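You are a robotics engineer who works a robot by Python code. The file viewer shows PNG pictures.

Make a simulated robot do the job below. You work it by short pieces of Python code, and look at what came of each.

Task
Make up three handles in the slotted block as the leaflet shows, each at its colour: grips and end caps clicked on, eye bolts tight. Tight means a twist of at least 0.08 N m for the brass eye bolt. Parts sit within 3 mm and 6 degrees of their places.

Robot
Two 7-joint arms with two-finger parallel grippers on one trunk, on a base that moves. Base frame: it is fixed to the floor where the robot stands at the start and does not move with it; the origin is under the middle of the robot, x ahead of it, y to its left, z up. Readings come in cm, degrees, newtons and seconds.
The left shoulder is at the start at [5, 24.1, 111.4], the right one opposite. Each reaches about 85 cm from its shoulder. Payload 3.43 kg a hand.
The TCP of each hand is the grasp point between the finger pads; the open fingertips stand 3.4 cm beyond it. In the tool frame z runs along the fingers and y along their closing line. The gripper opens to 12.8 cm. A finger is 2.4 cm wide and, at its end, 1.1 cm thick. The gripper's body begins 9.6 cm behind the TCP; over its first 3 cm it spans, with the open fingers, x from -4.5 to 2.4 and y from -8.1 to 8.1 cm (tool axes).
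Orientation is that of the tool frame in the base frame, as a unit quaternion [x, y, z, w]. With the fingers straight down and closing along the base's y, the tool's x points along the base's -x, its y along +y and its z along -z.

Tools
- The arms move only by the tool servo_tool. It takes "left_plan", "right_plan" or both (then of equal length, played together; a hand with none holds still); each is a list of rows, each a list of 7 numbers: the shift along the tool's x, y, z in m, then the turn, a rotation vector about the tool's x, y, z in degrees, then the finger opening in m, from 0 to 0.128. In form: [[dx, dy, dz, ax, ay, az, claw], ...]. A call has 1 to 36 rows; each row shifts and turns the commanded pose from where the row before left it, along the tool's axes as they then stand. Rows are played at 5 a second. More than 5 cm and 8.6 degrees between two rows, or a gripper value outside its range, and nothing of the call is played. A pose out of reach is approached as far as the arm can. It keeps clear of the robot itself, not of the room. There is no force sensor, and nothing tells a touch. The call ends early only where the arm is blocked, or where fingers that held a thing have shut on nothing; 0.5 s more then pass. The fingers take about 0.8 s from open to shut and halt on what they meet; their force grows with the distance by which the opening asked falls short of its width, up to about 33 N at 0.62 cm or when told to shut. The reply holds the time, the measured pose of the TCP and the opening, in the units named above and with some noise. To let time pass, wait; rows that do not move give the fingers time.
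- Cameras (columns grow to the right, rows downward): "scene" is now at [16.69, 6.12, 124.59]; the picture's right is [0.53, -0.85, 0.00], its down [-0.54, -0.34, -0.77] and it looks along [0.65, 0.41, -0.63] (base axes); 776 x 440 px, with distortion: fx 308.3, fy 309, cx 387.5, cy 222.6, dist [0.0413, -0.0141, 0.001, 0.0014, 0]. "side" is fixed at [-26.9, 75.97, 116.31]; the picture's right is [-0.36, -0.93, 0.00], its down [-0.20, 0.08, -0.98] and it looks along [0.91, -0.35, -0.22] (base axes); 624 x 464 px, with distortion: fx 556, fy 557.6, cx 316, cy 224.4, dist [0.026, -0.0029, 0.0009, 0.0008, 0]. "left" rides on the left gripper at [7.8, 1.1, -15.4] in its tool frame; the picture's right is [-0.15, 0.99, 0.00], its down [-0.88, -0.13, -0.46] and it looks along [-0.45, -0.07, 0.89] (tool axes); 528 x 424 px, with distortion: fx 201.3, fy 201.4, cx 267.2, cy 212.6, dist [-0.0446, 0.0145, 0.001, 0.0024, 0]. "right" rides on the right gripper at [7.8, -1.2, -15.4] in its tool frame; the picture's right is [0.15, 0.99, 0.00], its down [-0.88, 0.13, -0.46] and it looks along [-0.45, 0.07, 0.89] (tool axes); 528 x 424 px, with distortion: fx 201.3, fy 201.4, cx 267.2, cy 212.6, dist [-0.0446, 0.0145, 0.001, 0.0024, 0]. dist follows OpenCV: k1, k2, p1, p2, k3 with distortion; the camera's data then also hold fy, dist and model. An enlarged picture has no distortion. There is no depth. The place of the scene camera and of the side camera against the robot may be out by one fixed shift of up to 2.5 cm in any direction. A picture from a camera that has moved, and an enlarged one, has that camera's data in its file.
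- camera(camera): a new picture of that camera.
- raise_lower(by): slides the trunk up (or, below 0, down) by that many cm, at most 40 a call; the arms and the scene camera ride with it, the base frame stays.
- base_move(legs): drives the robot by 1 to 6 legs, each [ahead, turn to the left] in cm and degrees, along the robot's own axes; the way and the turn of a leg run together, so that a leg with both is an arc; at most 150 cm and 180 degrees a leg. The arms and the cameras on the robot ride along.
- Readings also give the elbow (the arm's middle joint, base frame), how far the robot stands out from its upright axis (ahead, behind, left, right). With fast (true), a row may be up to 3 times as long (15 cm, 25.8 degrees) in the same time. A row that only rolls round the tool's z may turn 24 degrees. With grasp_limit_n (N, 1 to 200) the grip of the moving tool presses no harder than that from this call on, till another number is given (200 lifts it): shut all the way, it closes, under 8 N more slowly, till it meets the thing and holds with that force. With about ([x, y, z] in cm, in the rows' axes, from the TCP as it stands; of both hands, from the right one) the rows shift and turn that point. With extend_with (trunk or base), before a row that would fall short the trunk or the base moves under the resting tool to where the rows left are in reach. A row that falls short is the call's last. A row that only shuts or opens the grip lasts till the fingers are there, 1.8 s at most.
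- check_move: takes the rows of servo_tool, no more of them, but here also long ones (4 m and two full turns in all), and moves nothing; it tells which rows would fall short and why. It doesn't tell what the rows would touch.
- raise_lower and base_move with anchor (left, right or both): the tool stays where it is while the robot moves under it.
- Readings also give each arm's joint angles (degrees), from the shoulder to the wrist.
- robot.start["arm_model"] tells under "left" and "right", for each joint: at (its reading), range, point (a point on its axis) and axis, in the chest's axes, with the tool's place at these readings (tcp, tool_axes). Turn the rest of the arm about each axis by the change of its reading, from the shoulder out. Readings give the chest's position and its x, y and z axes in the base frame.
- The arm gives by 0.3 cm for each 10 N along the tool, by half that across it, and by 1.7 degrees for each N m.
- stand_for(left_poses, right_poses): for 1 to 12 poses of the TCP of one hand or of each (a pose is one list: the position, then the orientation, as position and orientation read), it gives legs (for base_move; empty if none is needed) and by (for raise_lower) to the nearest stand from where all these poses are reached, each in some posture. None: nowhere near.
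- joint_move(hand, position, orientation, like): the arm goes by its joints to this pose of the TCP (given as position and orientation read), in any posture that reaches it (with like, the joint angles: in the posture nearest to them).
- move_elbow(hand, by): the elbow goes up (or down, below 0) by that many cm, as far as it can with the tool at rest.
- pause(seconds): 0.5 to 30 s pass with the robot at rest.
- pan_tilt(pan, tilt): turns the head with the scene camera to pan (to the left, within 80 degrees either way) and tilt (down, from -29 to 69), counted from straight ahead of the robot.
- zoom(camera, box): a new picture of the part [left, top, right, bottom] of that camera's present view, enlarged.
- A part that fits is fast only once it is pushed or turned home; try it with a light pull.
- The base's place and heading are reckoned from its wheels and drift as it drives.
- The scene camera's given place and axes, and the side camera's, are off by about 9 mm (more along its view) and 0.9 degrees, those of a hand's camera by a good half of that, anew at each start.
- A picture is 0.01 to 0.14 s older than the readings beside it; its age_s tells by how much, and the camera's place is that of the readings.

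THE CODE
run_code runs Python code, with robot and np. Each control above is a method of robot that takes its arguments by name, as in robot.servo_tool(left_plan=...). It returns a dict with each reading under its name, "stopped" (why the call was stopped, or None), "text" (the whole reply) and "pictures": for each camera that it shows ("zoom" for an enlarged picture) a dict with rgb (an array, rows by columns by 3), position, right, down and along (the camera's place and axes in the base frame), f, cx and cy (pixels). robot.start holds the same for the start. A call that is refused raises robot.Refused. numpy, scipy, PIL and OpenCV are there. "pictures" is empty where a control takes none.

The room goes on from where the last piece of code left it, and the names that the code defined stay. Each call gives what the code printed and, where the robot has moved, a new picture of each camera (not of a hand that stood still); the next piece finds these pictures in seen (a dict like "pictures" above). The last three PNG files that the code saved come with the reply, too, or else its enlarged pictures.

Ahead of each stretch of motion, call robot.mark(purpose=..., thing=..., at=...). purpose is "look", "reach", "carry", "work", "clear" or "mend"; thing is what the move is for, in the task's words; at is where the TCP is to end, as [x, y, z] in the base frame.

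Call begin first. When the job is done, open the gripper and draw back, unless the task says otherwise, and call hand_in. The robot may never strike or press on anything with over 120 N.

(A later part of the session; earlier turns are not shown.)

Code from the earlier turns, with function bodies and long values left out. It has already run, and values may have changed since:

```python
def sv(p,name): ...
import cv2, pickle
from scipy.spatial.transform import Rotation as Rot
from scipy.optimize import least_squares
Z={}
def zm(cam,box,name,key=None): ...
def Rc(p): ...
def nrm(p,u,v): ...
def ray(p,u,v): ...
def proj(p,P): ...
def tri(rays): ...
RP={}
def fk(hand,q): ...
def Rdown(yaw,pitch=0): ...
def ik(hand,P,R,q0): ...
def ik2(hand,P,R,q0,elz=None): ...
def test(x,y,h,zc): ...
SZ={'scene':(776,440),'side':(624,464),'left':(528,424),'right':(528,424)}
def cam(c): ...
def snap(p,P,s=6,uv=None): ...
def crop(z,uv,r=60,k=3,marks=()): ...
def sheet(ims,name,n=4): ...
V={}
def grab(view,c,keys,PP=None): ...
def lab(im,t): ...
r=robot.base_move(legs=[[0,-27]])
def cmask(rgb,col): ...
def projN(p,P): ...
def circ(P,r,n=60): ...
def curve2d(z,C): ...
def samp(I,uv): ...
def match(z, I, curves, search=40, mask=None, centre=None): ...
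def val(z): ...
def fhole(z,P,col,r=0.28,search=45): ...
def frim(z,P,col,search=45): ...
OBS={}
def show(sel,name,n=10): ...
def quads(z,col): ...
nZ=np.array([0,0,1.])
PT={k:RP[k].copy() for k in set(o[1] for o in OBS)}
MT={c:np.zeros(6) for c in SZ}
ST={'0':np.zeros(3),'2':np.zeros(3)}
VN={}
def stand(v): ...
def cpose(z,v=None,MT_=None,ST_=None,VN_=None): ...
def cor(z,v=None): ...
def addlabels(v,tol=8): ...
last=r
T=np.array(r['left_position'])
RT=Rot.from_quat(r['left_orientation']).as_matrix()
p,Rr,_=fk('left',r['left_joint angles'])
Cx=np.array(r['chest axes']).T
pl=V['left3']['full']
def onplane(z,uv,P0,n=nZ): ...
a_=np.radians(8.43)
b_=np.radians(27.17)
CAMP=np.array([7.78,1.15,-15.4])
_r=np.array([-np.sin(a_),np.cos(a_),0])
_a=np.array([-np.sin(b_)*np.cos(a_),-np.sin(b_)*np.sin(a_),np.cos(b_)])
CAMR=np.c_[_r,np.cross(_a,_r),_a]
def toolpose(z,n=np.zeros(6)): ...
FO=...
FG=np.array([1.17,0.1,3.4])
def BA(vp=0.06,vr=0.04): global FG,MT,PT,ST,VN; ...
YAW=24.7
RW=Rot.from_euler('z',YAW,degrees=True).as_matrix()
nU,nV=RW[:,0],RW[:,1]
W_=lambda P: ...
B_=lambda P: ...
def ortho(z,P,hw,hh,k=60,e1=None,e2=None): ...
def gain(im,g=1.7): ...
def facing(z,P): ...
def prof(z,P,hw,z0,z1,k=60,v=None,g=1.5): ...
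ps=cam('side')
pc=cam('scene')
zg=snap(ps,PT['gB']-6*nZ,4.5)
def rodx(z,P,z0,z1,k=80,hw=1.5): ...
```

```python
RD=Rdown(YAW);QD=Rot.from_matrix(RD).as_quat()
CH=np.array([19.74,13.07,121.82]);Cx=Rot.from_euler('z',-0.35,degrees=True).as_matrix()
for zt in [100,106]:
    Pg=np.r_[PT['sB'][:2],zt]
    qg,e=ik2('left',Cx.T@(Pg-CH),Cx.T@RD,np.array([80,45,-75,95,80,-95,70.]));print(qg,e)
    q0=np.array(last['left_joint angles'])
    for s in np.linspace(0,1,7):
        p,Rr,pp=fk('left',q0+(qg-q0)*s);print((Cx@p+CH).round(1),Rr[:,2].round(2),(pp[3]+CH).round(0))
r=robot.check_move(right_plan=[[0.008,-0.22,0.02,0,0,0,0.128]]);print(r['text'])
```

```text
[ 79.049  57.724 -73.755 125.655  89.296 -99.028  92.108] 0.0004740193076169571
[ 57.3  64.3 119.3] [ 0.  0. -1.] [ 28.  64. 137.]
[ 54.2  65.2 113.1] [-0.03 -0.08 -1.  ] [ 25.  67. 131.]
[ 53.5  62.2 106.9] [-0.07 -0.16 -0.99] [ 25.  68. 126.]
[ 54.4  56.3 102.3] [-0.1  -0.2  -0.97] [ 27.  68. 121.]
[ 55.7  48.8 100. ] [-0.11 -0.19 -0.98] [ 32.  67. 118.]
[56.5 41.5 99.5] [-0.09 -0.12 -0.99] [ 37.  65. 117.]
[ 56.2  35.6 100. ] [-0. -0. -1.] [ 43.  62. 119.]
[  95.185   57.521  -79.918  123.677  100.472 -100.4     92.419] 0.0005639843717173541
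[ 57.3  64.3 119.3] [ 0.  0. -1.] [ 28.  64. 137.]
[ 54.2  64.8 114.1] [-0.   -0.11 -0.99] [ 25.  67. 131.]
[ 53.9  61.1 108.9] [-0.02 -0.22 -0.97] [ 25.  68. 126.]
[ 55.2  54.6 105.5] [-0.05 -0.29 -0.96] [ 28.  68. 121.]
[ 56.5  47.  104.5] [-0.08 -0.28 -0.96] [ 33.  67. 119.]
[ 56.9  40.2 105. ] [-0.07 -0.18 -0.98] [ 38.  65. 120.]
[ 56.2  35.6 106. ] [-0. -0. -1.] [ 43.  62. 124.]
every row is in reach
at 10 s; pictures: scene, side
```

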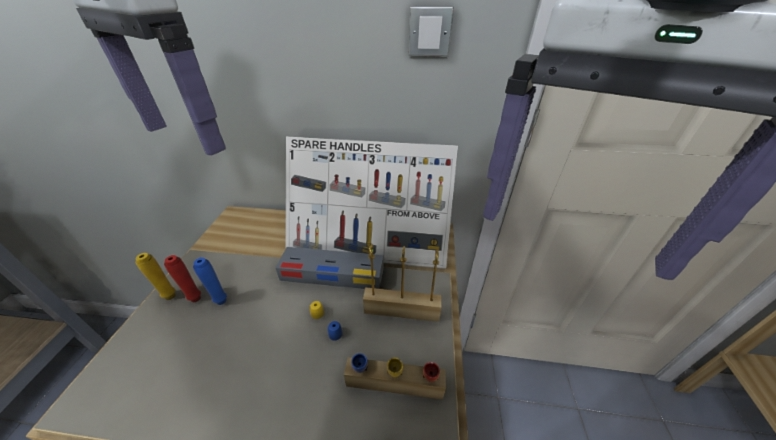

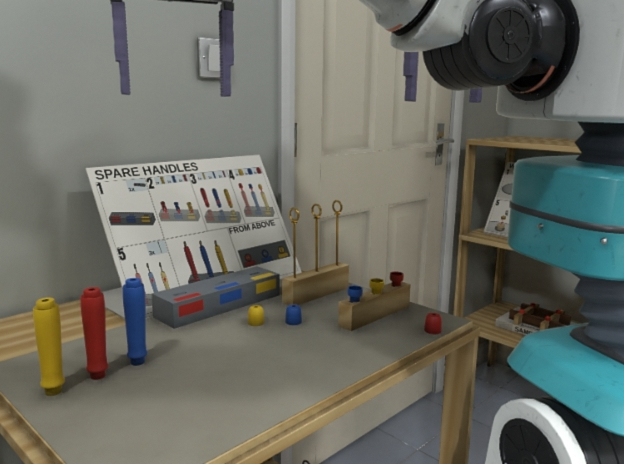

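```python
robot.mark(purpose='clear',thing='right hand, out of the way of the sockets',at=[62.8,-6.7,117])
w=np.array([1,2.5,3.5,3.5,3.5,2.5,1.]);w/=w.sum()
r=robot.servo_tool(right_plan=[[0.01*a,-0.22*a,0.02*a,0,0,0,0.128] for a in w]);print(r['stopped'],r['right_position'],r['chest position'])
Pg=np.r_[PT['sB'][:2],100]
robot.mark(purpose='reach',thing='blue socket',at=Pg.tolist())
r=robot.joint_move(hand='left',position=Pg.tolist(),orientation=QD.tolist(),like=[79,56,-74,125,88,-99,92]);print(r['text'])
CMD={'p':Pg.copy(),'R':RD.copy(),'g':12.8};last=r
```

```text
None [62.8, -6.92, 116.91] [19.77, 13.07, 121.8]
t: 15.2
left_position: [56.3, 35.51, 99.97]
left_orientation: [-0.213, 0.977, 0.001, 0.0]
left_finger_gap: 12.8
left_joint angles: [77.3, 57.6, -71.8, 125.9, 88.8, -100.0, 92.1]
left_elbow: [42.89, 62.3, 118.7]
right_position: [62.81, -6.95, 116.86]
right_orientation: [0.004, 1.0, 0.0, 0.0]
right_finger_gap: 12.78
right_joint angles: [114.6, 42.3, -88.0, 99.0, 111.5, -105.1, 59.9]
right_elbow: [46.35, -30.76, 131.78]
trunk travel left (down, up): [-38.9, 1.2]
robot x, y, heading: [19.5, 12.77, -0.3]
stands out: [47.7, 28.0, 55.7, 49.7]
chest position: [19.79, 12.98, 121.91]
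chest axes: [[1.0, -0.0072, 0.0], [0.0072, 1.0, 0.0], [0.0, 0.0, 1.0]]
head pan, tilt: [32.3, 39.3]
at 15 s; pictures: scene, right, left, side
```

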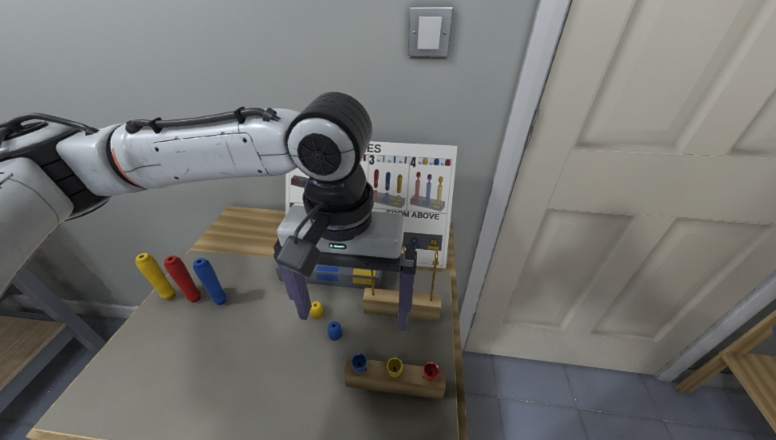

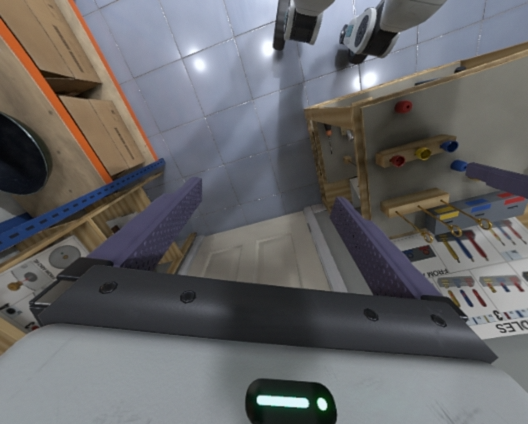

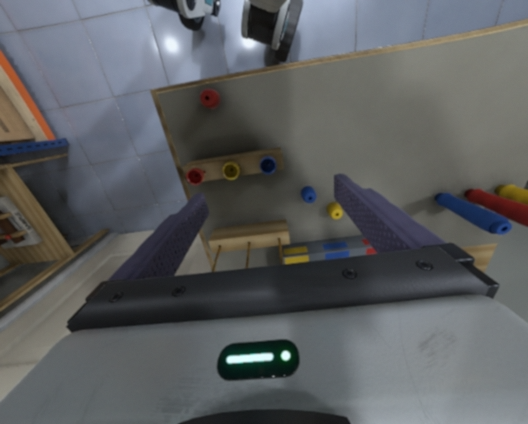

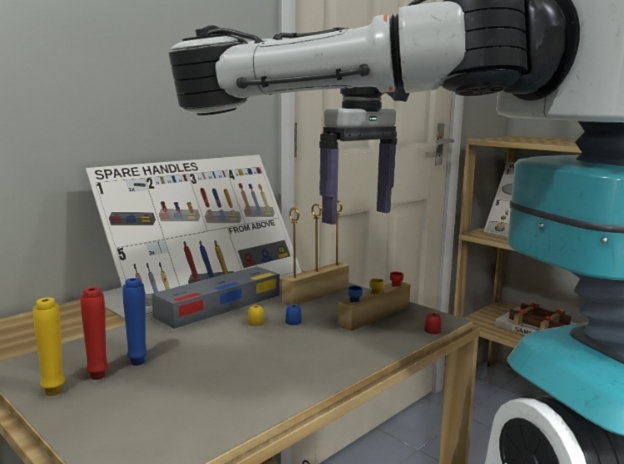

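```python
LM=set(['capY','capB','capR','gY','gR','gB','sB','sY','sR','slotR','slotB','slotY'])
def observe(v,c,keys=None,search=14):
    p=cam(c);V[v]={'full':p};pc=cor(p,v);W,H=SZ[c];out={}
    for k in (keys or LM):
        if (PT[k]-pc['position'])@pc['along']<3: continue
        u,w=proj(pc,PT[k])
        if not(8<u<W-8 and 8<w<H-8) or (c in('left','right') and w>285): continue
        z=snap(pc,PT[k]);V[v][k]=z;zc=cor(z,v)
        if k[:4]=='slot':
            for ce,q in quads(z,k[-1]):
                for n in ['lt','lf']:
                    if np.linalg.norm(ce-proj(zc,PT[n+k[-1]]))<search:
                        Q=np.array([onplane(zc,a,PT[n+k[-1]],nZ if n=='lt' else nU) for a in q]);L=np.sort(np.linalg.norm(Q-np.roll(Q,1,0),axis=1))
                        if abs(L[2]-4.9)<0.2 and abs(L[3]-L[2])<0.12 and abs(L[0]-L[1])<0.1 and L[0]>(1.75 if n=='lt' else 2.1): out[v,n+k[-1]]=(z,ce,1,L)
        elif k[0]=='s':
            uv,s=frim(zc,PT[k],k[-1],search)
            if s>0.17: out[v,k]=(z,uv,s)
        else:
            uv,s=fhole(zc,PT[k],k[-1],0.32 if k[0]=='c' else 0.42,search)
            if s>0.27: out[v,k]=(z,uv,s)
    return out
for o in OBS:
    if o[1][0] in 'cg': OBS[o]=(OBS[o][0],)+fhole(cor(OBS[o][0],o[0]),PT[o[1]],o[1][-1],0.32 if o[1][0]=='c' else 0.42,4)
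    if o[1][0]=='s': OBS[o]=(OBS[o][0],)+frim(cor(OBS[o][0],o[0]),PT[o[1]],o[1][-1],4)
    if o[1] in('ltB','lfB') and o[0]=='scene3':
        Q=np.array([onplane(cor(OBS[o][0],o[0]),a,PT[o[1]],nZ if o[1][1]=='t' else nU) for a in OBS[o][3]]);print(o,np.linalg.norm(Q-np.roll(Q,1,0),axis=1))
for c in ['left','right','scene']:
    o=observe(c+'4',c);print([(k[1],round(a[2],2)) for k,a in o.items()]);OBS.update(o)
BA();print(MT,FG);print({k:VN[k] for k in ['left3','left4','scene3','scene4']})
for k in sorted(PT):print(k,W_(PT[k]))
T,RT=toolpose(V['left4']['full'],VN['left4']);print('tool',W_(T),W_(CMD['p']),np.degrees(Rot.from_matrix(RD.T@RT).as_rotvec()))
ps=cor(cam('side'),'side0');pc=cor(cam('scene'),'scene4')
ims=[]
for p,v in [(ps,'side0'),(pc,'scene4')]:
    for sy in(1,-1):
        cs=[T+RT@[sx*FG[0],sy*(6.4+FG[1]),FG[2]] for sx in(1,-1)];z=snap(p,cs[0]);Z[v,sy]=z;zc=cor(z,v);uv=[proj(zc,a) for a in cs];print(v,sy,uv)
        ims.append(gain(crop(z,np.mean(uv,0),60,4,uv)))
sheet(ims,'a.png',2)
```

```text
('scene3', 'lfB') [4.924 1.897 4.903 1.914]
('scene3', 'ltB') [1.516 4.916 1.517 4.933]
[('gB', np.float64(0.45)), ('sB', np.float64(0.27)), ('sR', np.float64(0.26)), ('capY', np.float64(0.53)), ('sY', np.float64(0.29)), ('capR', np.float64(0.34)), ('capB', np.float64(0.43))]
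[('sB', np.float64(0.25)), ('sR', np.float64(0.32)), ('sY', np.float64(0.34)), ('capR', np.float64(0.41)), ('capB', np.float64(0.41))]
[('gB', np.float64(0.47)), ('sB', np.float64(0.25)), ('sR', np.float64(0.28)), ('capY', np.float64(0.53)), ('gY', np.float64(0.55)), ('gR', np.float64(0.48)), ('sY', np.float64(0.29)), ('capB', np.float64(0.43))]
finger cm left3 [-0.015  0.02 ]
finger cm left3 [-0.008  0.05 ]
finger cm left3 [-0.012  0.008]
finger cm left3 [-0.003 -0.021]
finger cm scene3 [-0.021  0.027]
finger cm scene3 [-0.016  0.004]
finger cm scene3 [0.006 0.014]
finger cm side0 [-0.01   0.001]
finger cm side0 [-0.018 -0.01 ]
rms px 0.19128507367244177 worst [(('right3', 'sR'), array([0.8, 0.4])), (('left3', 'lfB'), array([-0.7,  0.3])), (('scene3', 'sY'), array([0.6, 0.1])), (('scene3', 'sR'), array([-0.6, -0.1]))]
{'scene': array([ 1.262,  0.086, -0.008, -0.133,  0.109,  0.144]), 'side': array([ 1.018,  0.162,  0.857, -0.186, -0.04 , -0.945]), 'left': array([-0.155,  0.4  ,  0.051,  0.616,  0.024, -0.224]), 'right': array([-0.325, -0.086,  0.592, -0.022,  0.003,  0.115])} [1.166 0.107 3.394]
{'left3': array([-0.008,  0.04 ,  0.024,  0.016,  0.   ,  0.071]), 'left4': array([ 0.023,  0.002, -0.046, -0.028,  0.022, -0.012]), 'scene3': array([-0.006,  0.008,  0.014,  0.017,  0.002, -0.007]), 'scene4': array([-0.01 , -0.012,  0.004,  0.005,  0.002, -0.004])}
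capB [74.085 15.542 80.383]
capR [54.971  0.738 80.391]
capY [78.318 20.612 80.388]
e1 [81.182  9.001 95.12 ]
e2 [81.214  3.033 94.913]
e3 [81.21  -2.913 94.868]
gB [78.925 42.692 90.201]
gR [78.917 48.686 90.202]
gY [78.914 54.697 90.2  ]
lfB [85.958 20.244 80.177]
lfR [85.963 28.747 80.181]
lfY [85.963 11.7   80.178]
ltB [87.085 20.232 81.903]
ltR [87.09  28.74  81.904]
ltY [87.082 11.701 81.901]
sB [65.955  8.644 84.11 ]
sR [65.962 -3.369 84.116]
sY [65.958  2.637 84.116]
slotB [89.387 20.401 82.102]
slotR [89.393 28.866 82.104]
slotY [89.393 11.921 82.102]
tool [ 65.959   8.68  100.003] [ 65.97    8.883 100.   ] [-0.101  0.05   0.186]
side0 1 [array([312.628, 228.916]), array([249.932, 214.868])]
side0 -1 [array([309.89 , 227.246]), array([247.36 , 215.356])]
scene4 1 [array([386.605, 222.628]), array([417.668, 139.569])]
scene4 -1 [array([389.017, 221.91 ]), array([398.567, 135.024])]
at 15 s; pictures: a.png
```

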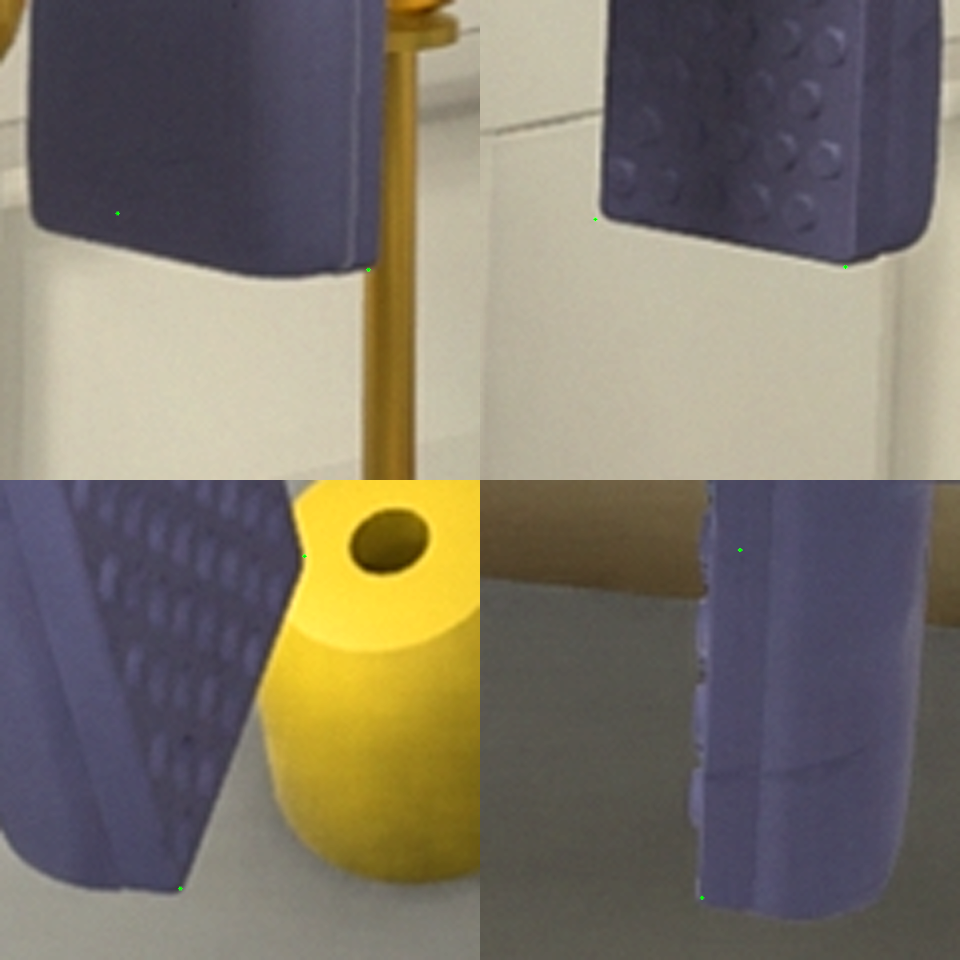

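```python
FO+=[('side0',Z['side0',1],(314.3,228.6),'left4',1,1,12.8),('side0',Z['side0',-1],(311.4,226.8),'left4',1,-1,12.8),('side0',Z['side0',-1],(249,214.8),'left4',-1,-1,12.8),
('scene4',Z['scene4',1],(386.5,223.9),'left4',1,1,12.8),('scene4',Z['scene4',1],(417.5,140.5),'left4',-1,1,12.8),('scene4',Z['scene4',-1],(388.7,223.8),'left4',1,-1,12.8)]
BA()
for c in 'RBY': PT['slot'+c]=PT['lt'+c]+2.38*nU-0.01*nV
for k in sorted(PT):print(k,W_(PT[k]))
def observe(v,c,keys=None,search=14):
    p=cam(c);V[v]={'full':p};pc=cor(p,v);W,H=SZ[c];out={}
    for k in (keys or LM):
        if (PT[k]-pc['position'])@pc['along']<3: continue
        u,w=proj(pc,PT[k])
        if not(8<u<W-8 and 8<w<H-8) or (c in('left','right') and w>285): continue
        z=snap(pc,PT[k]-(2.4*nU if k[:4]=='slot' else 0));V[v][k]=z;zc=cor(z,v)
        if k[:4]=='slot':
            try: qs=quads(z,k[-1])
            except Exception: qs=[]
            for ce,q in qs:
                for n in ['lt','lf']:
                    if np.linalg.norm(ce-proj(zc,PT[n+k[-1]]))<search:
                        Q=np.array([onplane(zc,a,PT[n+k[-1]],nZ if n=='lt' else nU) for a in q]);L=np.sort(np.linalg.norm(Q-np.roll(Q,1,0),axis=1))
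                        if abs(L[2]-4.93)<0.13 and abs(L[3]-L[2])<0.12 and abs(L[0]-L[1])<0.1 and L[0]>(1.42 if n=='lt' else 1.8): out[v,n+k[-1]]=(z,ce,1,L)
        elif k[0]=='s':
            uv,s=frim(zc,PT[k],k[-1],search)
            if s>0.17: out[v,k]=(z,uv,s)
        else:
            uv,s=fhole(zc,PT[k],k[-1],0.32 if k[0]=='c' else 0.42,search)
            if s>0.29: out[v,k]=(z,uv,s)
    return out
NV=[10]
def reg(c,keys=None,quiet=False):
    NV[0]+=1;v=c+str(NV[0]);o=observe(v,c,keys)
    def f(n):
        r=[]
        for (_,k),a in o.items():
            p,R=cpose(a[0],v,None,None,{v:n});x=(PT[k]-p)@R;r.append((x[:2]/x[2]-nrm(a[0],*a[1])[:2])*a[0]['f']/0.5)
        r.append(n/([.08]*3+[.06]*3));return np.concatenate(r)
    s=least_squares(f,np.zeros(6),loss='soft_l1',f_scale=2);VN[v]=s.x;V[v]['obs']=o
    if not quiet: print(v,'n',s.x,{k[1]:float(np.hypot(*e).round(1)) for k,e in zip(o,s.fun[:-6].reshape(-1,2)*.5)})
    return v
def where(update=True):
    v=reg('left');T,RT=toolpose(V[v]['full'],VN[v])
    print('tool',W_(T),'cmd',W_(CMD['p']),'rot vs cmd',np.degrees(Rot.from_matrix(CMD['R'].T@RT).as_rotvec()))
    if update: CMD['p']=T.copy();CMD['R']=RT.copy()
    return v,T,RT
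def curve(pts,rad):
    pts=[np.array(p,float) for p in pts];out=[pts[0]];rad=np.broadcast_to(rad,max(len(pts)-2,1))
    for i in range(1,len(pts)-1):
        a,b,c=out[-1],pts[i],pts[i+1];la,lc=np.linalg.norm(a-b),np.linalg.norm(c-b)
        r1=min(rad[i-1],la*.98);r2=min(rad[i-1],lc*(.98 if i==len(pts)-2 else .5));A=b+(a-b)/max(la,1e-9)*r1;C=b+(c-b)/max(lc,1e-9)*r2
        out+=[(1-t)**2*A+2*t*(1-t)*b+t*t*C for t in np.linspace(0,1,12)]
    out=np.array(out+[pts[-1]]);return out,np.r_[0,np.cumsum(np.linalg.norm(np.diff(out,axis=0),axis=1))]
def plan(pts,R=None,g=None,rad=3,vmax=3.8,s0=(0,1.2),s1=(0,0.8),acc=1.2,gspan=(0,0.6),rspan=(0,0.9),start=None):
    st=start or CMD;C,S=curve([st['p']]+list(pts),rad);L=S[-1];R=st['R'] if R is None else R;g=st['g'] if g is None else g
    rv=Rot.from_matrix(st['R'].T@R).as_rotvec();ang=np.degrees(np.linalg.norm(rv))
    s=np.linspace(0,max(L,1e-6),400);v=np.minimum(vmax,np.minimum(np.sqrt(s0[1]**2+2*acc*np.maximum(0,s-s0[0])),np.sqrt(s1[1]**2+2*acc*np.maximum(0,L-s1[0]-s))))
    if ang>1:
        vr=7.5*max(L,1e-6)*(rspan[1]-rspan[0])/ang;m_=(s>=rspan[0]*s[-1])&(s<=rspan[1]*s[-1]);v[m_]=np.minimum(v[m_],vr)
    t=np.r_[0,np.cumsum(np.diff(s)/v[1:])];n=max(1,int(np.ceil(t[-1]-1e-6)));ss=np.interp(np.arange(1,n+1)/n*t[-1],t,s);out=[]
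    for x in ss:
        fr=x/s[-1];fa=np.clip((fr-rspan[0])/(rspan[1]-rspan[0]),0,1);fg=np.clip((fr-gspan[0])/(gspan[1]-gspan[0]),0,1)
        out.append({'p':np.array([np.interp(x,S,C[:,i]) for i in range(3)]) if L>0 else st['p'].copy(),'R':st['R']@Rot.from_rotvec(rv*fa).as_matrix(),'g':st['g']+(g-st['g'])*fg})
    return out
def torows(ps):
    c=CMD;rows=[]
    for q in ps:
        rows.append([float(round(a,6)) for a in np.r_[c['R'].T@(q['p']-c['p'])/100,np.degrees(Rot.from_matrix(c['R'].T@q['R']).as_rotvec()),q['g']/100]]);c=q
    return rows
def grip(g,start=None): st=start or CMD;return [{'p':st['p'].copy(),'R':st['R'].copy(),'g':g}]
def run(ps,**kw):
    global last
    assert len(ps)<=36,len(ps)
    r=robot.servo_tool(left_plan=torows(ps),**kw);last=r;CMD.update({k:(np.copy(w) if k!='g' else w) for k,w in ps[-1].items()})
    Rm=Rot.from_quat(r['left_orientation']).as_matrix()
    print('t',r['t'],'rows',len(ps),'stop',r['stopped'],'read',W_(r['left_position']),'read-cmd',W_(r['left_position']-CMD['p']),np.degrees(Rot.from_matrix(CMD['R'].T@Rm).as_rotvec()).round(2),'gap',r['left_finger_gap'],r['left_joint angles'],'chest z',r['chest position'][2])
    if r['stopped']: print(r['text']);raise RuntimeError('stopped')
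    return r
v,T,RT=where()
G=PT['sB']+(3.4-1.6)*nZ
robot.mark(purpose='reach',thing='blue socket',at=G.tolist())
run(plan([G],R=RD,g=4.2,gspan=(0,0.1),s1=(2.5,0.9),vmax=2.5))
v,T,RT=where()
z=snap(cor(V[v]['full'],v),PT['sB'],3);sv(z,'a.png')
```

```text
finger cm left3 [-0.019  0.007]
finger cm left3 [-0.013  0.042]
finger cm left3 [-0.025 -0.008]
finger cm left3 [-0.014 -0.032]
finger cm scene3 [-0.03   0.029]
finger cm scene3 [-0.02   0.006]
finger cm scene3 [-0.004  0.02 ]
finger cm side0 [-0.005 -0.006]
finger cm side0 [-0.013 -0.017]
finger cm side0 [-0.019  0.002]
finger cm side0 [-0.017  0.007]
finger cm side0 [-0.023  0.009]
finger cm scene4 [ 0.003 -0.009]
finger cm scene4 [ 0.006 -0.006]
finger cm scene4 [ 0.009 -0.018]
rms px 0.1904698521376187 worst [(('right3', 'sR'), array([0.8, 0.4])), (('left3', 'lfB'), array([-0.7,  0.3])), (('scene3', 'sY'), array([0.6, 0. ])), (('scene3', 'sR'), array([-0.6, -0.1]))]
capB [74.108 15.542 80.383]
capR [55.002  0.736 80.392]
capY [78.339 20.611 80.388]
e1 [81.182  9.001 95.12 ]
e2 [81.214  3.033 94.913]
e3 [81.21  -2.913 94.868]
gB [78.938 42.687 90.2  ]
gR [78.929 48.679 90.2  ]
gY [78.924 54.688 90.198]
lfB [85.978 20.246 80.177]
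lfR [85.979 28.747 80.181]
lfY [85.986 11.703 80.178]
ltB [87.104 20.234 81.903]
ltR [87.106 28.741 81.903]
ltY [87.103 11.706 81.901]
sB [65.982  8.643 84.111]
sR [65.992 -3.368 84.116]
sY [65.986  2.637 84.116]
slotB [89.484 20.224 81.903]
slotR [89.486 28.731 81.903]
slotY [89.483 11.696 81.901]
left11 n [ 0.031 -0.02  -0.066 -0.085 -0.003 -0.001] {'gB': 0.5, 'sB': 0.3, 'sR': 0.0, 'capY': 0.2, 'ltY': 0.3, 'lfY': 0.9, 'sY': 0.7, 'capR': 0.2, 'ltB': 0.2, 'lfB': 0.2, 'capB': 0.1}
tool [ 65.946   8.682 100.018] cmd [ 65.97    8.883 100.   ] rot vs cmd [-0.076 -0.004  0.207]
t 17.3 rows 9 stop None read [66.079  8.814 85.92 ] read-cmd [0.097 0.171 0.009] [ 0.2   0.16 -0.12] gap 4.18 [60.7, 56.5, -80.8, 120.4, 68.6, -84.6, 88.9] chest z 121.92
left12 n [ 0.075  0.056  0.032  0.052  0.013 -0.024] {'sB': 0.6, 'sR': 0.5, 'sY': 1.5, 'capR': 0.7}
tool [66.095  8.7   85.907] cmd [65.982  8.643 85.911] rot vs cmd [ 0.226  0.251 -0.306]
at 17 s; pictures: scene, left, side, a.png
```

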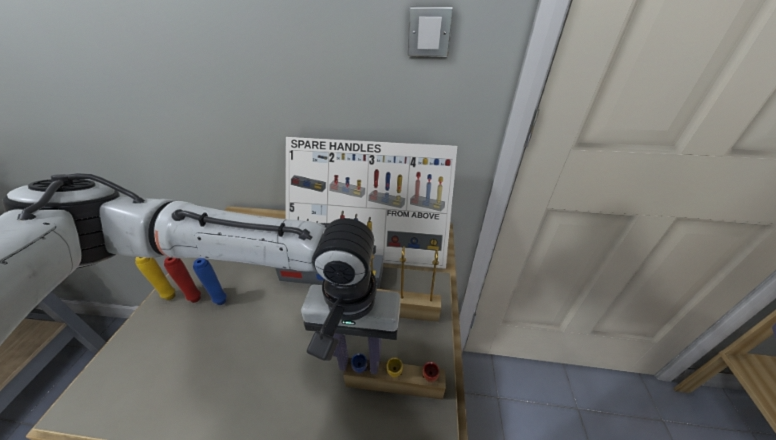

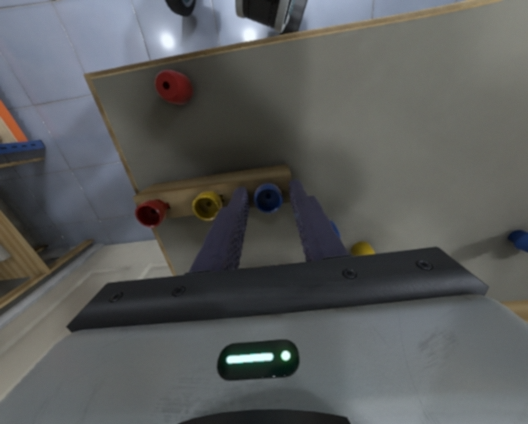

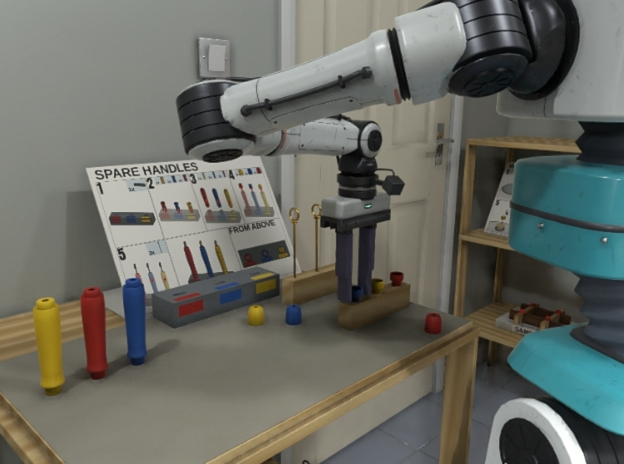

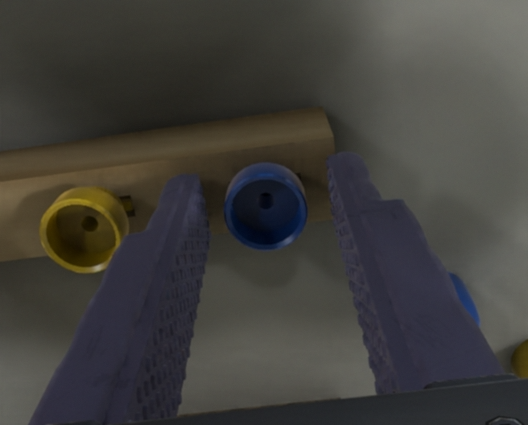

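```python
CMD['p']=B_([66.03,8.69,85.9]);CMD['R']=RD@Rot.from_rotvec(np.radians([.1,.1,-.2])).as_matrix()
def where(k=0.0):
    v=reg('left');T,RT=toolpose(V[v]['full'],VN[v]);rv=Rot.from_matrix(CMD['R'].T@RT).as_rotvec()
    print('tool',W_(T),'tool-cmd',W_(T-CMD['p']),'rot vs cmd',np.degrees(rv))
    CMD['p']=CMD['p']+k*(T-CMD['p']);CMD['R']=CMD['R']@Rot.from_rotvec(k*rv).as_matrix()
    return v,T,RT
off=RT.T@(PT['sB']-T);print('socket in tool',off)
robot.mark(purpose='reach',thing='blue socket',at=CMD['p'].tolist())
run(grip(0),grasp_limit_n=16);LM.discard('sB')
H=PT['slotB']-RD@off+(2.21+5.3)*nZ
robot.mark(purpose='carry',thing='blue socket',at=H.tolist())
run(plan([CMD['p']+7.5*nZ,H+2.2*nZ],R=RD,rad=2.2,s0=(1,0.9)))
v,T,RT=where()
z=snap(cor(V[v]['full'],v),PT['slotB'],3);sv(z,'a.png')
zs=snap(cor(cam('side'),'side0'),PT['slotB']+3*nZ);sv(zs,'b.png')
vs=reg('scene');zc=snap(cor(V[vs]['full'],vs),PT['slotB']+3*nZ);sv(zc,'c.png')
```

```text
socket in tool [ 0.105 -0.049  1.797]
t 18.7 rows 1 stop None read [66.061  8.8   85.91 ] read-cmd [0.031 0.11  0.01 ] [0.21 0.09 0.08] gap 2.6 [60.7, 56.5, -80.8, 120.5, 68.6, -84.5, 88.9] chest z 121.92
t 21.5 rows 12 stop None read [89.551 20.528 93.48 ] read-cmd [-0.039  0.255  0.07 ] [-0.02  0.11 -0.26] gap 2.6 [74.5, 56.4, -74.2, 72.0, 81.0, -90.1, 39.7] chest z 121.95
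left13 n [-0.072  0.143  0.014 -0.05  -0.028  0.008] {'ltR': 0.1, 'capY': 0.2, 'ltY': 0.5, 'ltB': 0.2, 'capB': 0.2}
tool [89.587 20.287 93.471] tool-cmd [-0.003  0.014  0.061] rot vs cmd [-0.11   0.145 -0.159]
scene14 n [-0.    -0.002  0.004  0.006  0.003  0.002] {'lfR': 0.1, 'ltR': 0.0, 'gB': 0.1, 'sR': 0.2, 'capY': 0.1, 'gY': 0.2, 'gR': 0.2, 'sY': 0.4, 'lfB': 0.2, 'ltB': 0.1, 'capB': 0.1}
at 22 s; pictures: scene, left, side, a.png, b.png, c.png
```

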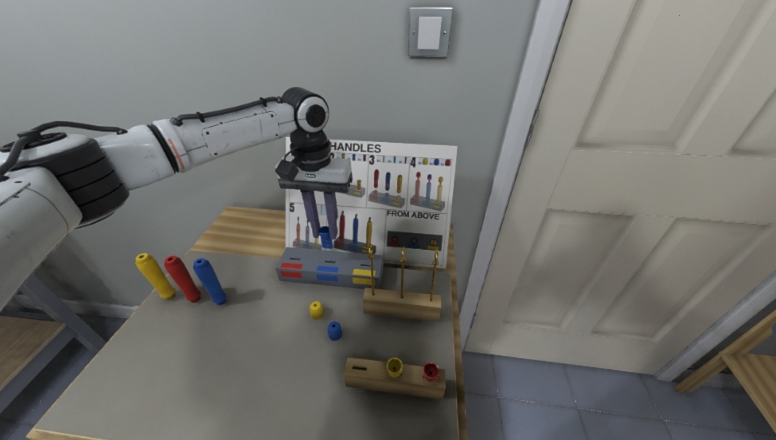

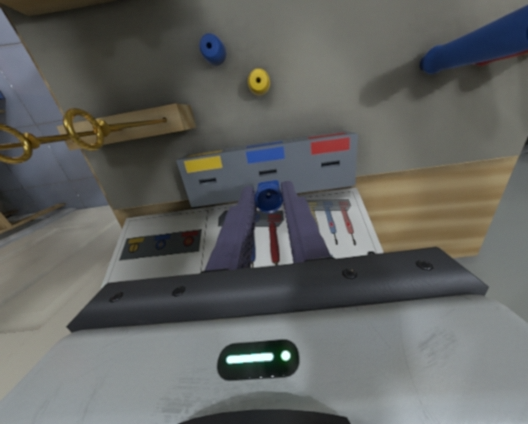

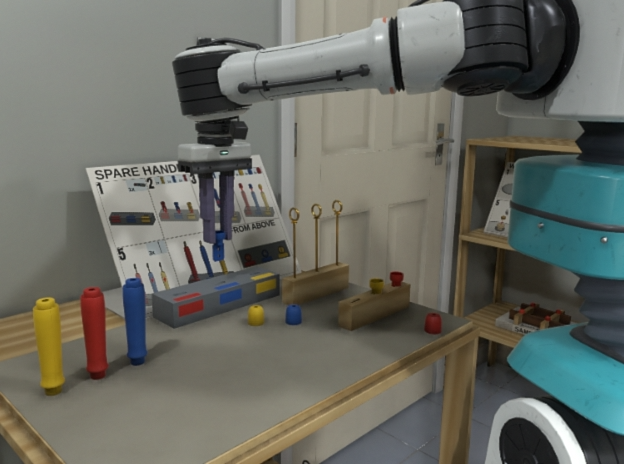

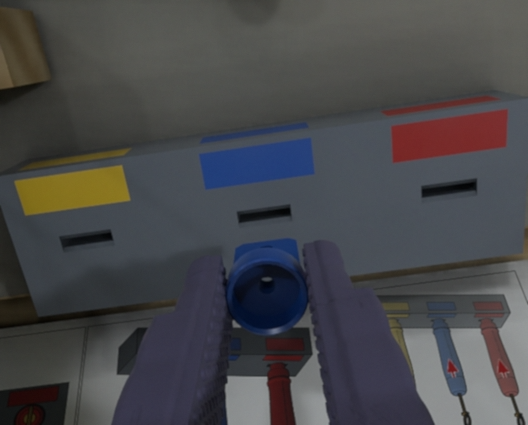

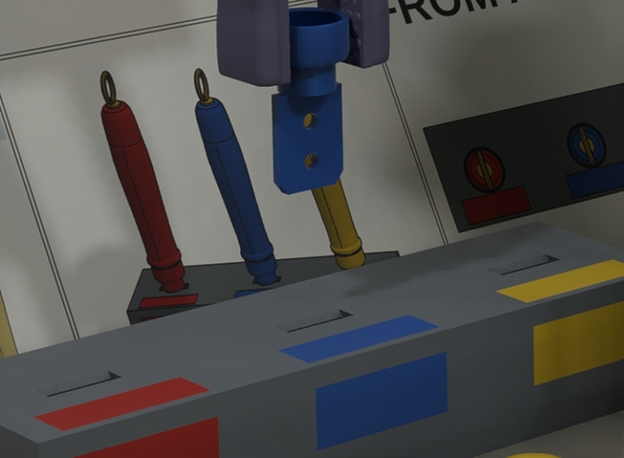

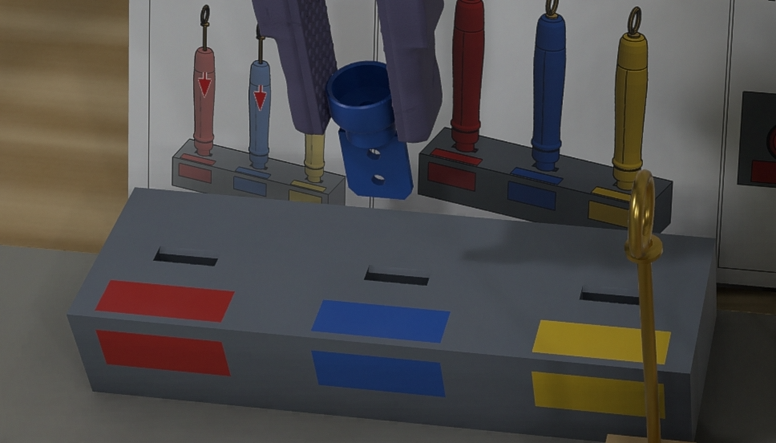

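```python
def overlay(zc,P,lines,r=70,k=3,g=1.6):
    uv=proj(zc,P);im=gain(crop(zc,uv,r,k),g).copy();u,w=int(round(uv[0])),int(round(uv[1]))
    for L in lines:
        a=((projN(zc,L)-[u-r,w-r]+.5)*k-.5)*16;cv2.polylines(im,[a.round().astype(np.int32)],False,(0,255,0),1,cv2.LINE_AA,4)
    return im
def ring(P,r,ax=nZ):
    e1=np.cross(nV,ax);e1/=np.linalg.norm(e1);e2=np.cross(ax,e1);a=np.linspace(0,2*np.pi,49);return P+r*(np.outer(np.cos(a),e1)+np.outer(np.sin(a),e2))
def tabl(top,L=3.2): return np.array([top+B_([-.2,y,-2.21-d]) for y,d in [(-1.2,0),(-1.2,L-.3),(-.9,L),(.9,L),(1.2,L-.3),(1.2,0)]])
def three(P,v,vs=None):
    vs=vs or 'scene4'
    out=[]
    for c,vv in [('left',v),('scene',vs),('side','side0')]:
        z=snap(cor(cam(c),vv),P)
        out.append(cor(z,vv))
    return out
top=T+RT@off;print(W_(top))
zz=three(top-4*nZ,v,vs)
sheet([overlay(z,top-3.2*nZ,[ring(top,1.3),tabl(top)],r=95,k=3) for z in zz],'a.png',2)
print(cam('scene')['position'],V['scene4']['full']['position'],V['scene3']['full']['position'])
```

```text
[89.477 20.241 91.674]
[ 36.54  19.02 135.1 ] [ 36.54  19.   135.06] [ 36.52  19.06 135.02]
at 22 s; pictures: a.png
```

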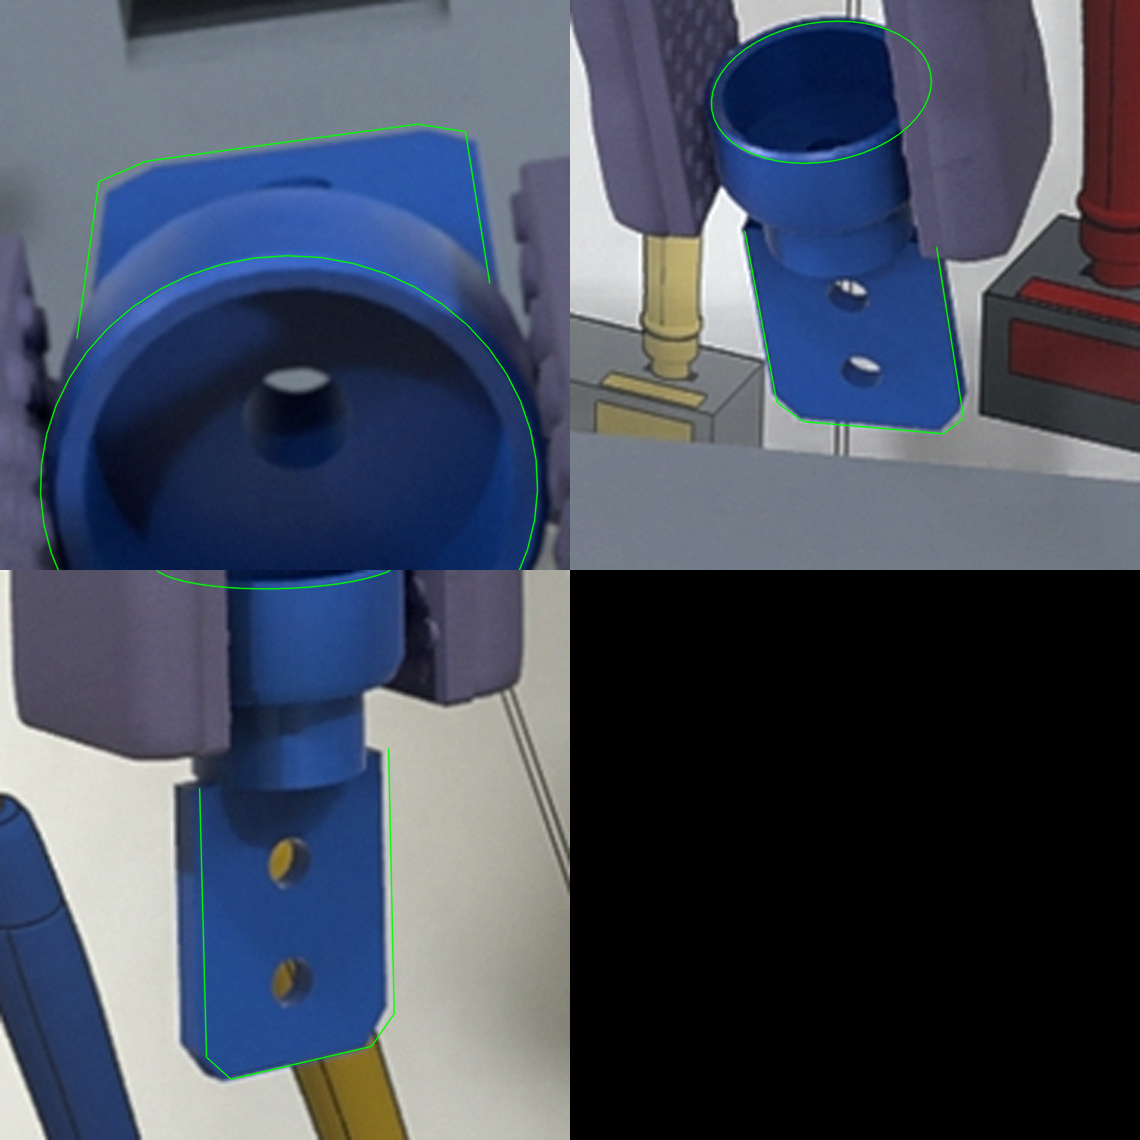

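```python
d=B_([-0.05,-0.06,0]);E=CMD['p']+d+(PT['slotB'][2]+2.23-top[2])*nZ
robot.mark(purpose='carry',thing='blue socket',at=E.tolist())
run(plan([CMD['p']+d-2.5*nZ,E],rad=1,s1=(4,0.6),vmax=2))
v,T,RT=where();top=PT['slotB']+2.21*nZ
zz=three(top,v,vs);sheet([overlay(z,top-1*nZ,[ring(top,1.3)],r=110,k=2) for z in zz],'a.png',3)
```

```text
t 23.7 rows 9 stop None read [89.646 20.352 86.01 ] read-cmd [0.106 0.139 0.141] [-0.02  0.11 -0.26] gap 2.6 [66.7, 53.6, -75.0, 67.5, 78.9, -81.3, 38.3] chest z 121.96
left15 n [ 0.02  -0.076 -0.015  0.015 -0.016 -0.002] {'ltR': 0.1, 'capY': 0.3, 'ltY': 0.1, 'ltB': 0.3, 'capB': 0.2}
tool [89.555 20.165 85.911] tool-cmd [ 0.015 -0.048  0.042] rot vs cmd [-0.105  0.112 -0.191]
at 24 s; pictures: scene, left, side, a.png
```

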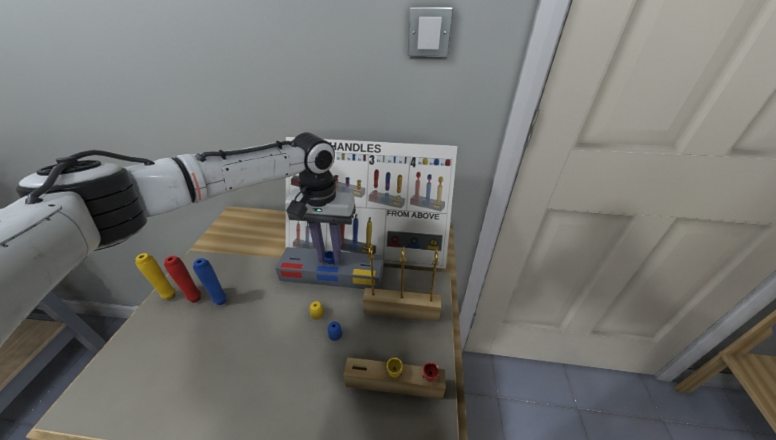

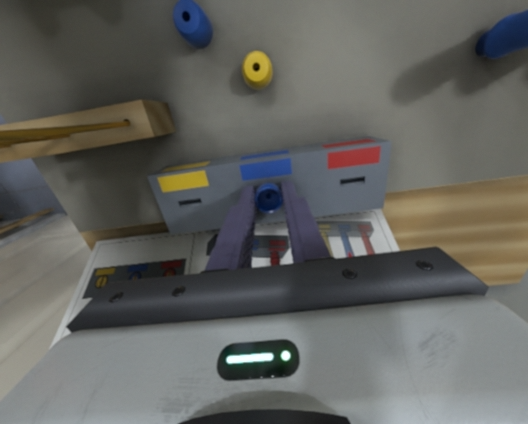

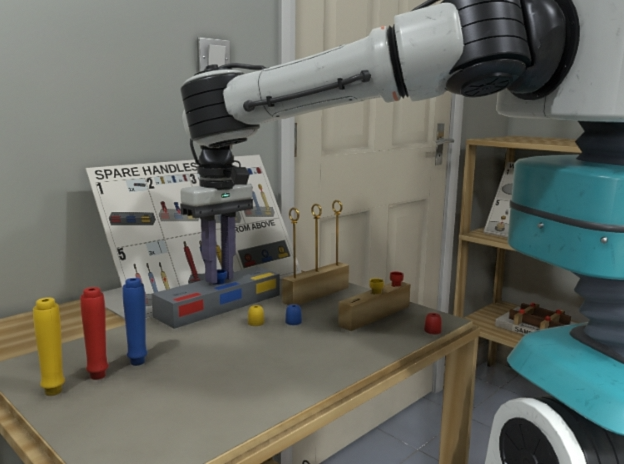

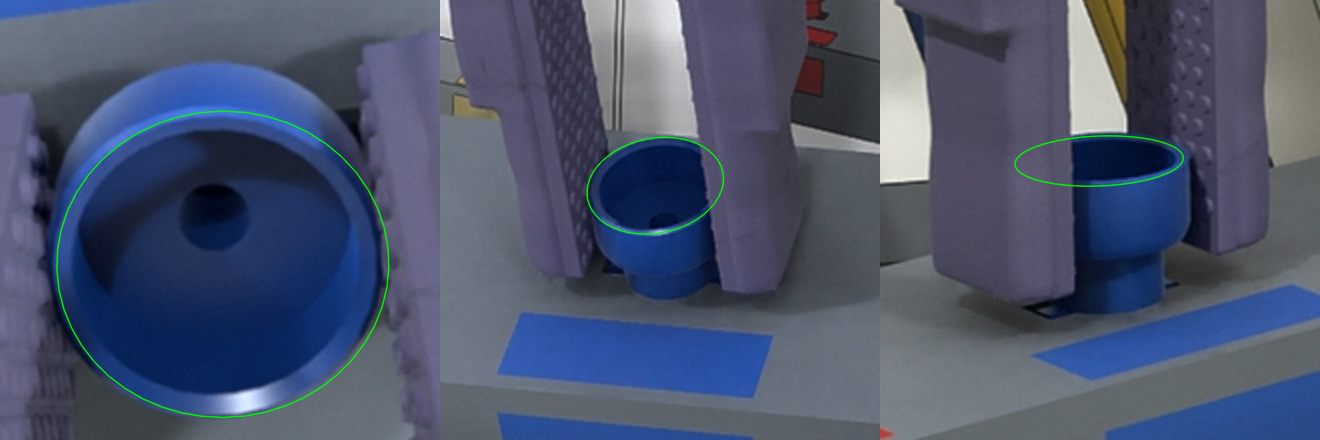

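```python
def up(P,z): return np.r_[P[:2],z]
def chain(*fs):
    ps=[]
    for f in fs: ps+=f(ps[-1] if ps else CMD)
    return ps
G=PT['sY']+1.8*nZ-0.04*nU
robot.mark(purpose='clear',thing='blue socket',at=CMD['p'].tolist());run(grip(4.2))
robot.mark(purpose='reach',thing='yellow socket',at=G.tolist())
run(plan([up(CMD['p'],91.5),B_([75,16.5,91.5]),up(G,91.5),G],rad=[3,6,2.5],s1=(2,0.9)))
v,T,RT=where();off=RT.T@(PT['sY']-T);print('socket in tool',off)
def locate(P,col,kind,views,search=14,r=None,name=None):
    rs=[];ims=[];sc=[]
    for c,vv in views:
        z=cor(snap(cor(cam(c),vv),P),vv);uv,s=frim(z,P,col,search) if kind=='rim' else fhole(z,P,col,r,search);sc.append(round(float(s),2))
        if s>0.15: rs.append(ray(z,*uv))
        ims.append(gain(crop(z,uv,100,2,[uv])))
    if name: sheet(ims,name,3)
    if len(rs)<2: print('few views',sc);return None
    Q,e=tri(rs);print(kind,col,W_(Q),'d',W_(Q-P),e,sc);return Q
vs=reg('scene');Q=locate(PT['slotB']+2.21*nZ,'B','rim',[('scene',vs),('side','side0')],name='a.png')
```

```text
t 24.4 rows 1 stop None read [89.633 20.347 86.   ] read-cmd [0.093 0.134 0.131] [-0.02  0.11 -0.26] gap 4.19 [66.7, 53.6, -75.0, 67.5, 78.9, -81.3, 38.3] chest z 121.95
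t 27.6 rows 14 stop None read [65.977  2.73  85.76 ] read-cmd [ 0.031  0.093 -0.156] [-0.14  0.09 -0.26] gap 4.19 [63.1, 44.4, -81.8, 113.7, 68.3, -87.8, 93.6] chest z 121.88
left16 n [-0.079 -0.023  0.074  0.006 -0.022 -0.01 ] {'capR': 0.0, 'capB': 0.1}
tool [65.932  2.593 85.86 ] tool-cmd [-0.014 -0.044 -0.056] rot vs cmd [-0.14   0.224 -0.181]
socket in tool [-0.061  0.039  1.744]
scene17 n [-0.01   0.003  0.034  0.012  0.002 -0.007] {'lfR': 0.2, 'gB': 0.2, 'sR': 0.3, 'capY': 0.2, 'lfB': 0.3, 'capB': 0.3}
few views [0.0, 0.25]
at 28 s; pictures: scene, left, side, a.png
```

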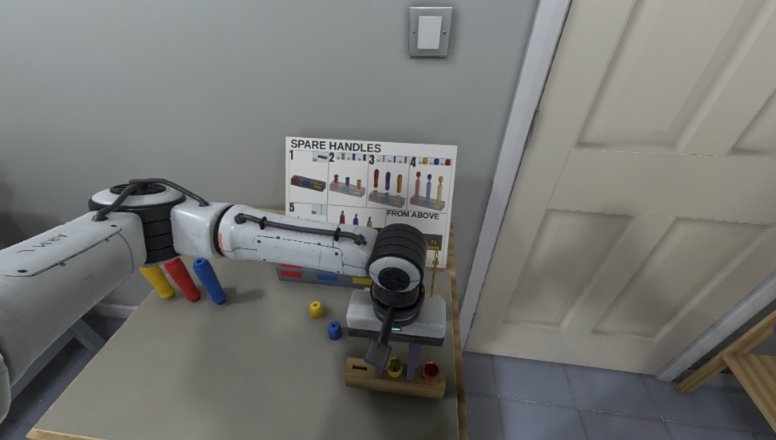

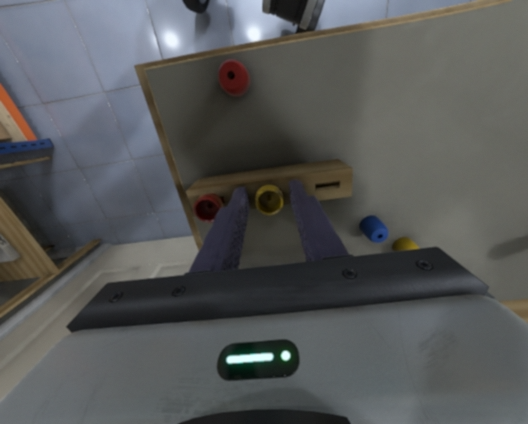

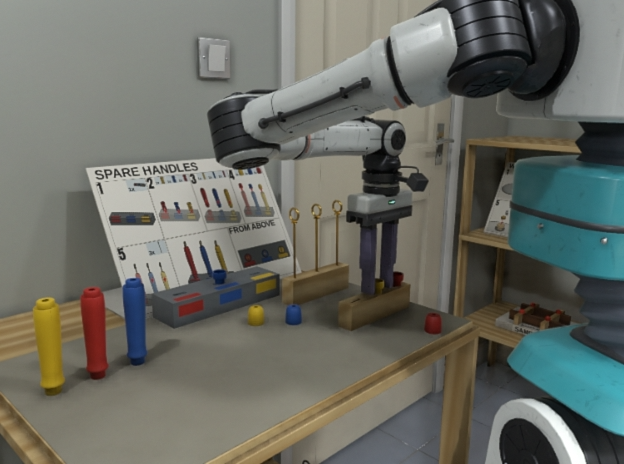

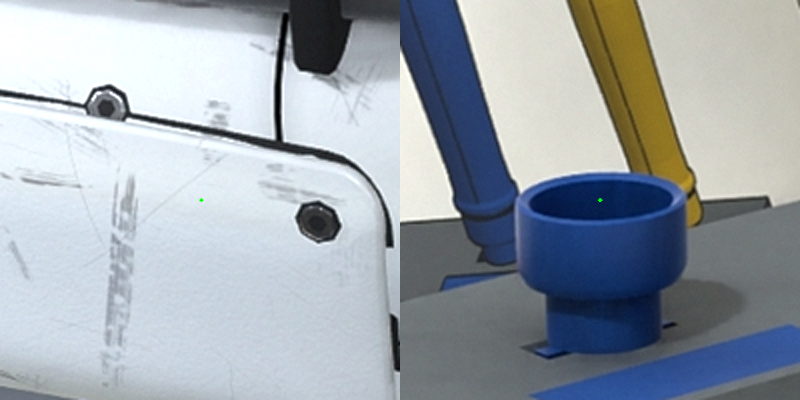

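```python
def fitrim(z,P,col,search=25):
    best=None
    for dz in np.arange(-.3,.31,.1):
        o,d=ray(z,*proj(z,P));Pz=o+d*(P[2]+dz-o[2])/d[2];uv,s=frim(z,Pz,col,search)
        if best is None or s>best[1]: best=(uv,s,dz)
    return best
def heldsocket(col,v,T,RT,vs):
    top=T+RT@off;zz=three(top-3*nZ,v,vs);uv,s=frim(zz[0],top,col,20);top=onplane(zz[0],uv,top);print('top',W_(top),'score',s,'to slot',W_(PT['slot'+col]-top))
    sheet([overlay(z,top-3.2*nZ,[ring(top,1.3),tabl(top)],r=100,k=2) for z in zz],'a.png',3);return top
robot.mark(purpose='reach',thing='yellow socket',at=CMD['p'].tolist())
run(grip(0),grasp_limit_n=16);LM.discard('sY')
H=PT['slotY']-RD@off+(2.21+3.2+1.3)*nZ
robot.mark(purpose='carry',thing='yellow socket',at=H.tolist())
run(plan([up(CMD['p'],93),B_([77,16,93]),B_([85.5,16,93]),up(H,93),H],rad=[2.5,5,3,1.8],s0=(1,0.9)))
v,T,RT=where();vs=reg('scene');top=heldsocket('Y',v,T,RT,vs)
```

```text
t 29.1 rows 1 stop None read [66.021  2.633 85.82 ] read-cmd [ 0.074 -0.004 -0.096] [-0.14  0.09 -0.12] gap 2.6 [63.1, 44.5, -81.7, 113.7, 68.4, -87.9, 93.5] chest z 121.88
t 32.1 rows 13 stop None read [89.494 11.693 90.48 ] read-cmd [0.073 0.037 0.126] [-0.14  0.09 -0.12] gap 2.6 [73.4, 44.3, -75.4, 66.6, 78.0, -88.2, 46.3] chest z 121.74
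left18 n [-0.071  0.037 -0.097 -0.001 -0.011  0.014] {'ltR': 0.1, 'capY': 0.2, 'ltY': 0.5, 'ltB': 0.0, 'capB': 0.3}
tool [89.5   11.615 90.42 ] tool-cmd [ 0.079 -0.041  0.066] rot vs cmd [-0.228  0.209 -0.112]
scene19 n [-0.007 -0.004  0.008  0.005  0.005  0.001] {'lfR': 0.4, 'ltR': 0.1, 'gB': 0.3, 'sR': 0.2, 'capY': 0.1, 'gY': 0.2, 'gR': 0.2, 'lfB': 0.2, 'ltB': 0.3, 'capB': 0.1}
top [89.465 11.625 88.676] score 0.17745038953914097 to slot [ 0.017  0.071 -6.776]
at 32 s; pictures: scene, left, side, a.png
```

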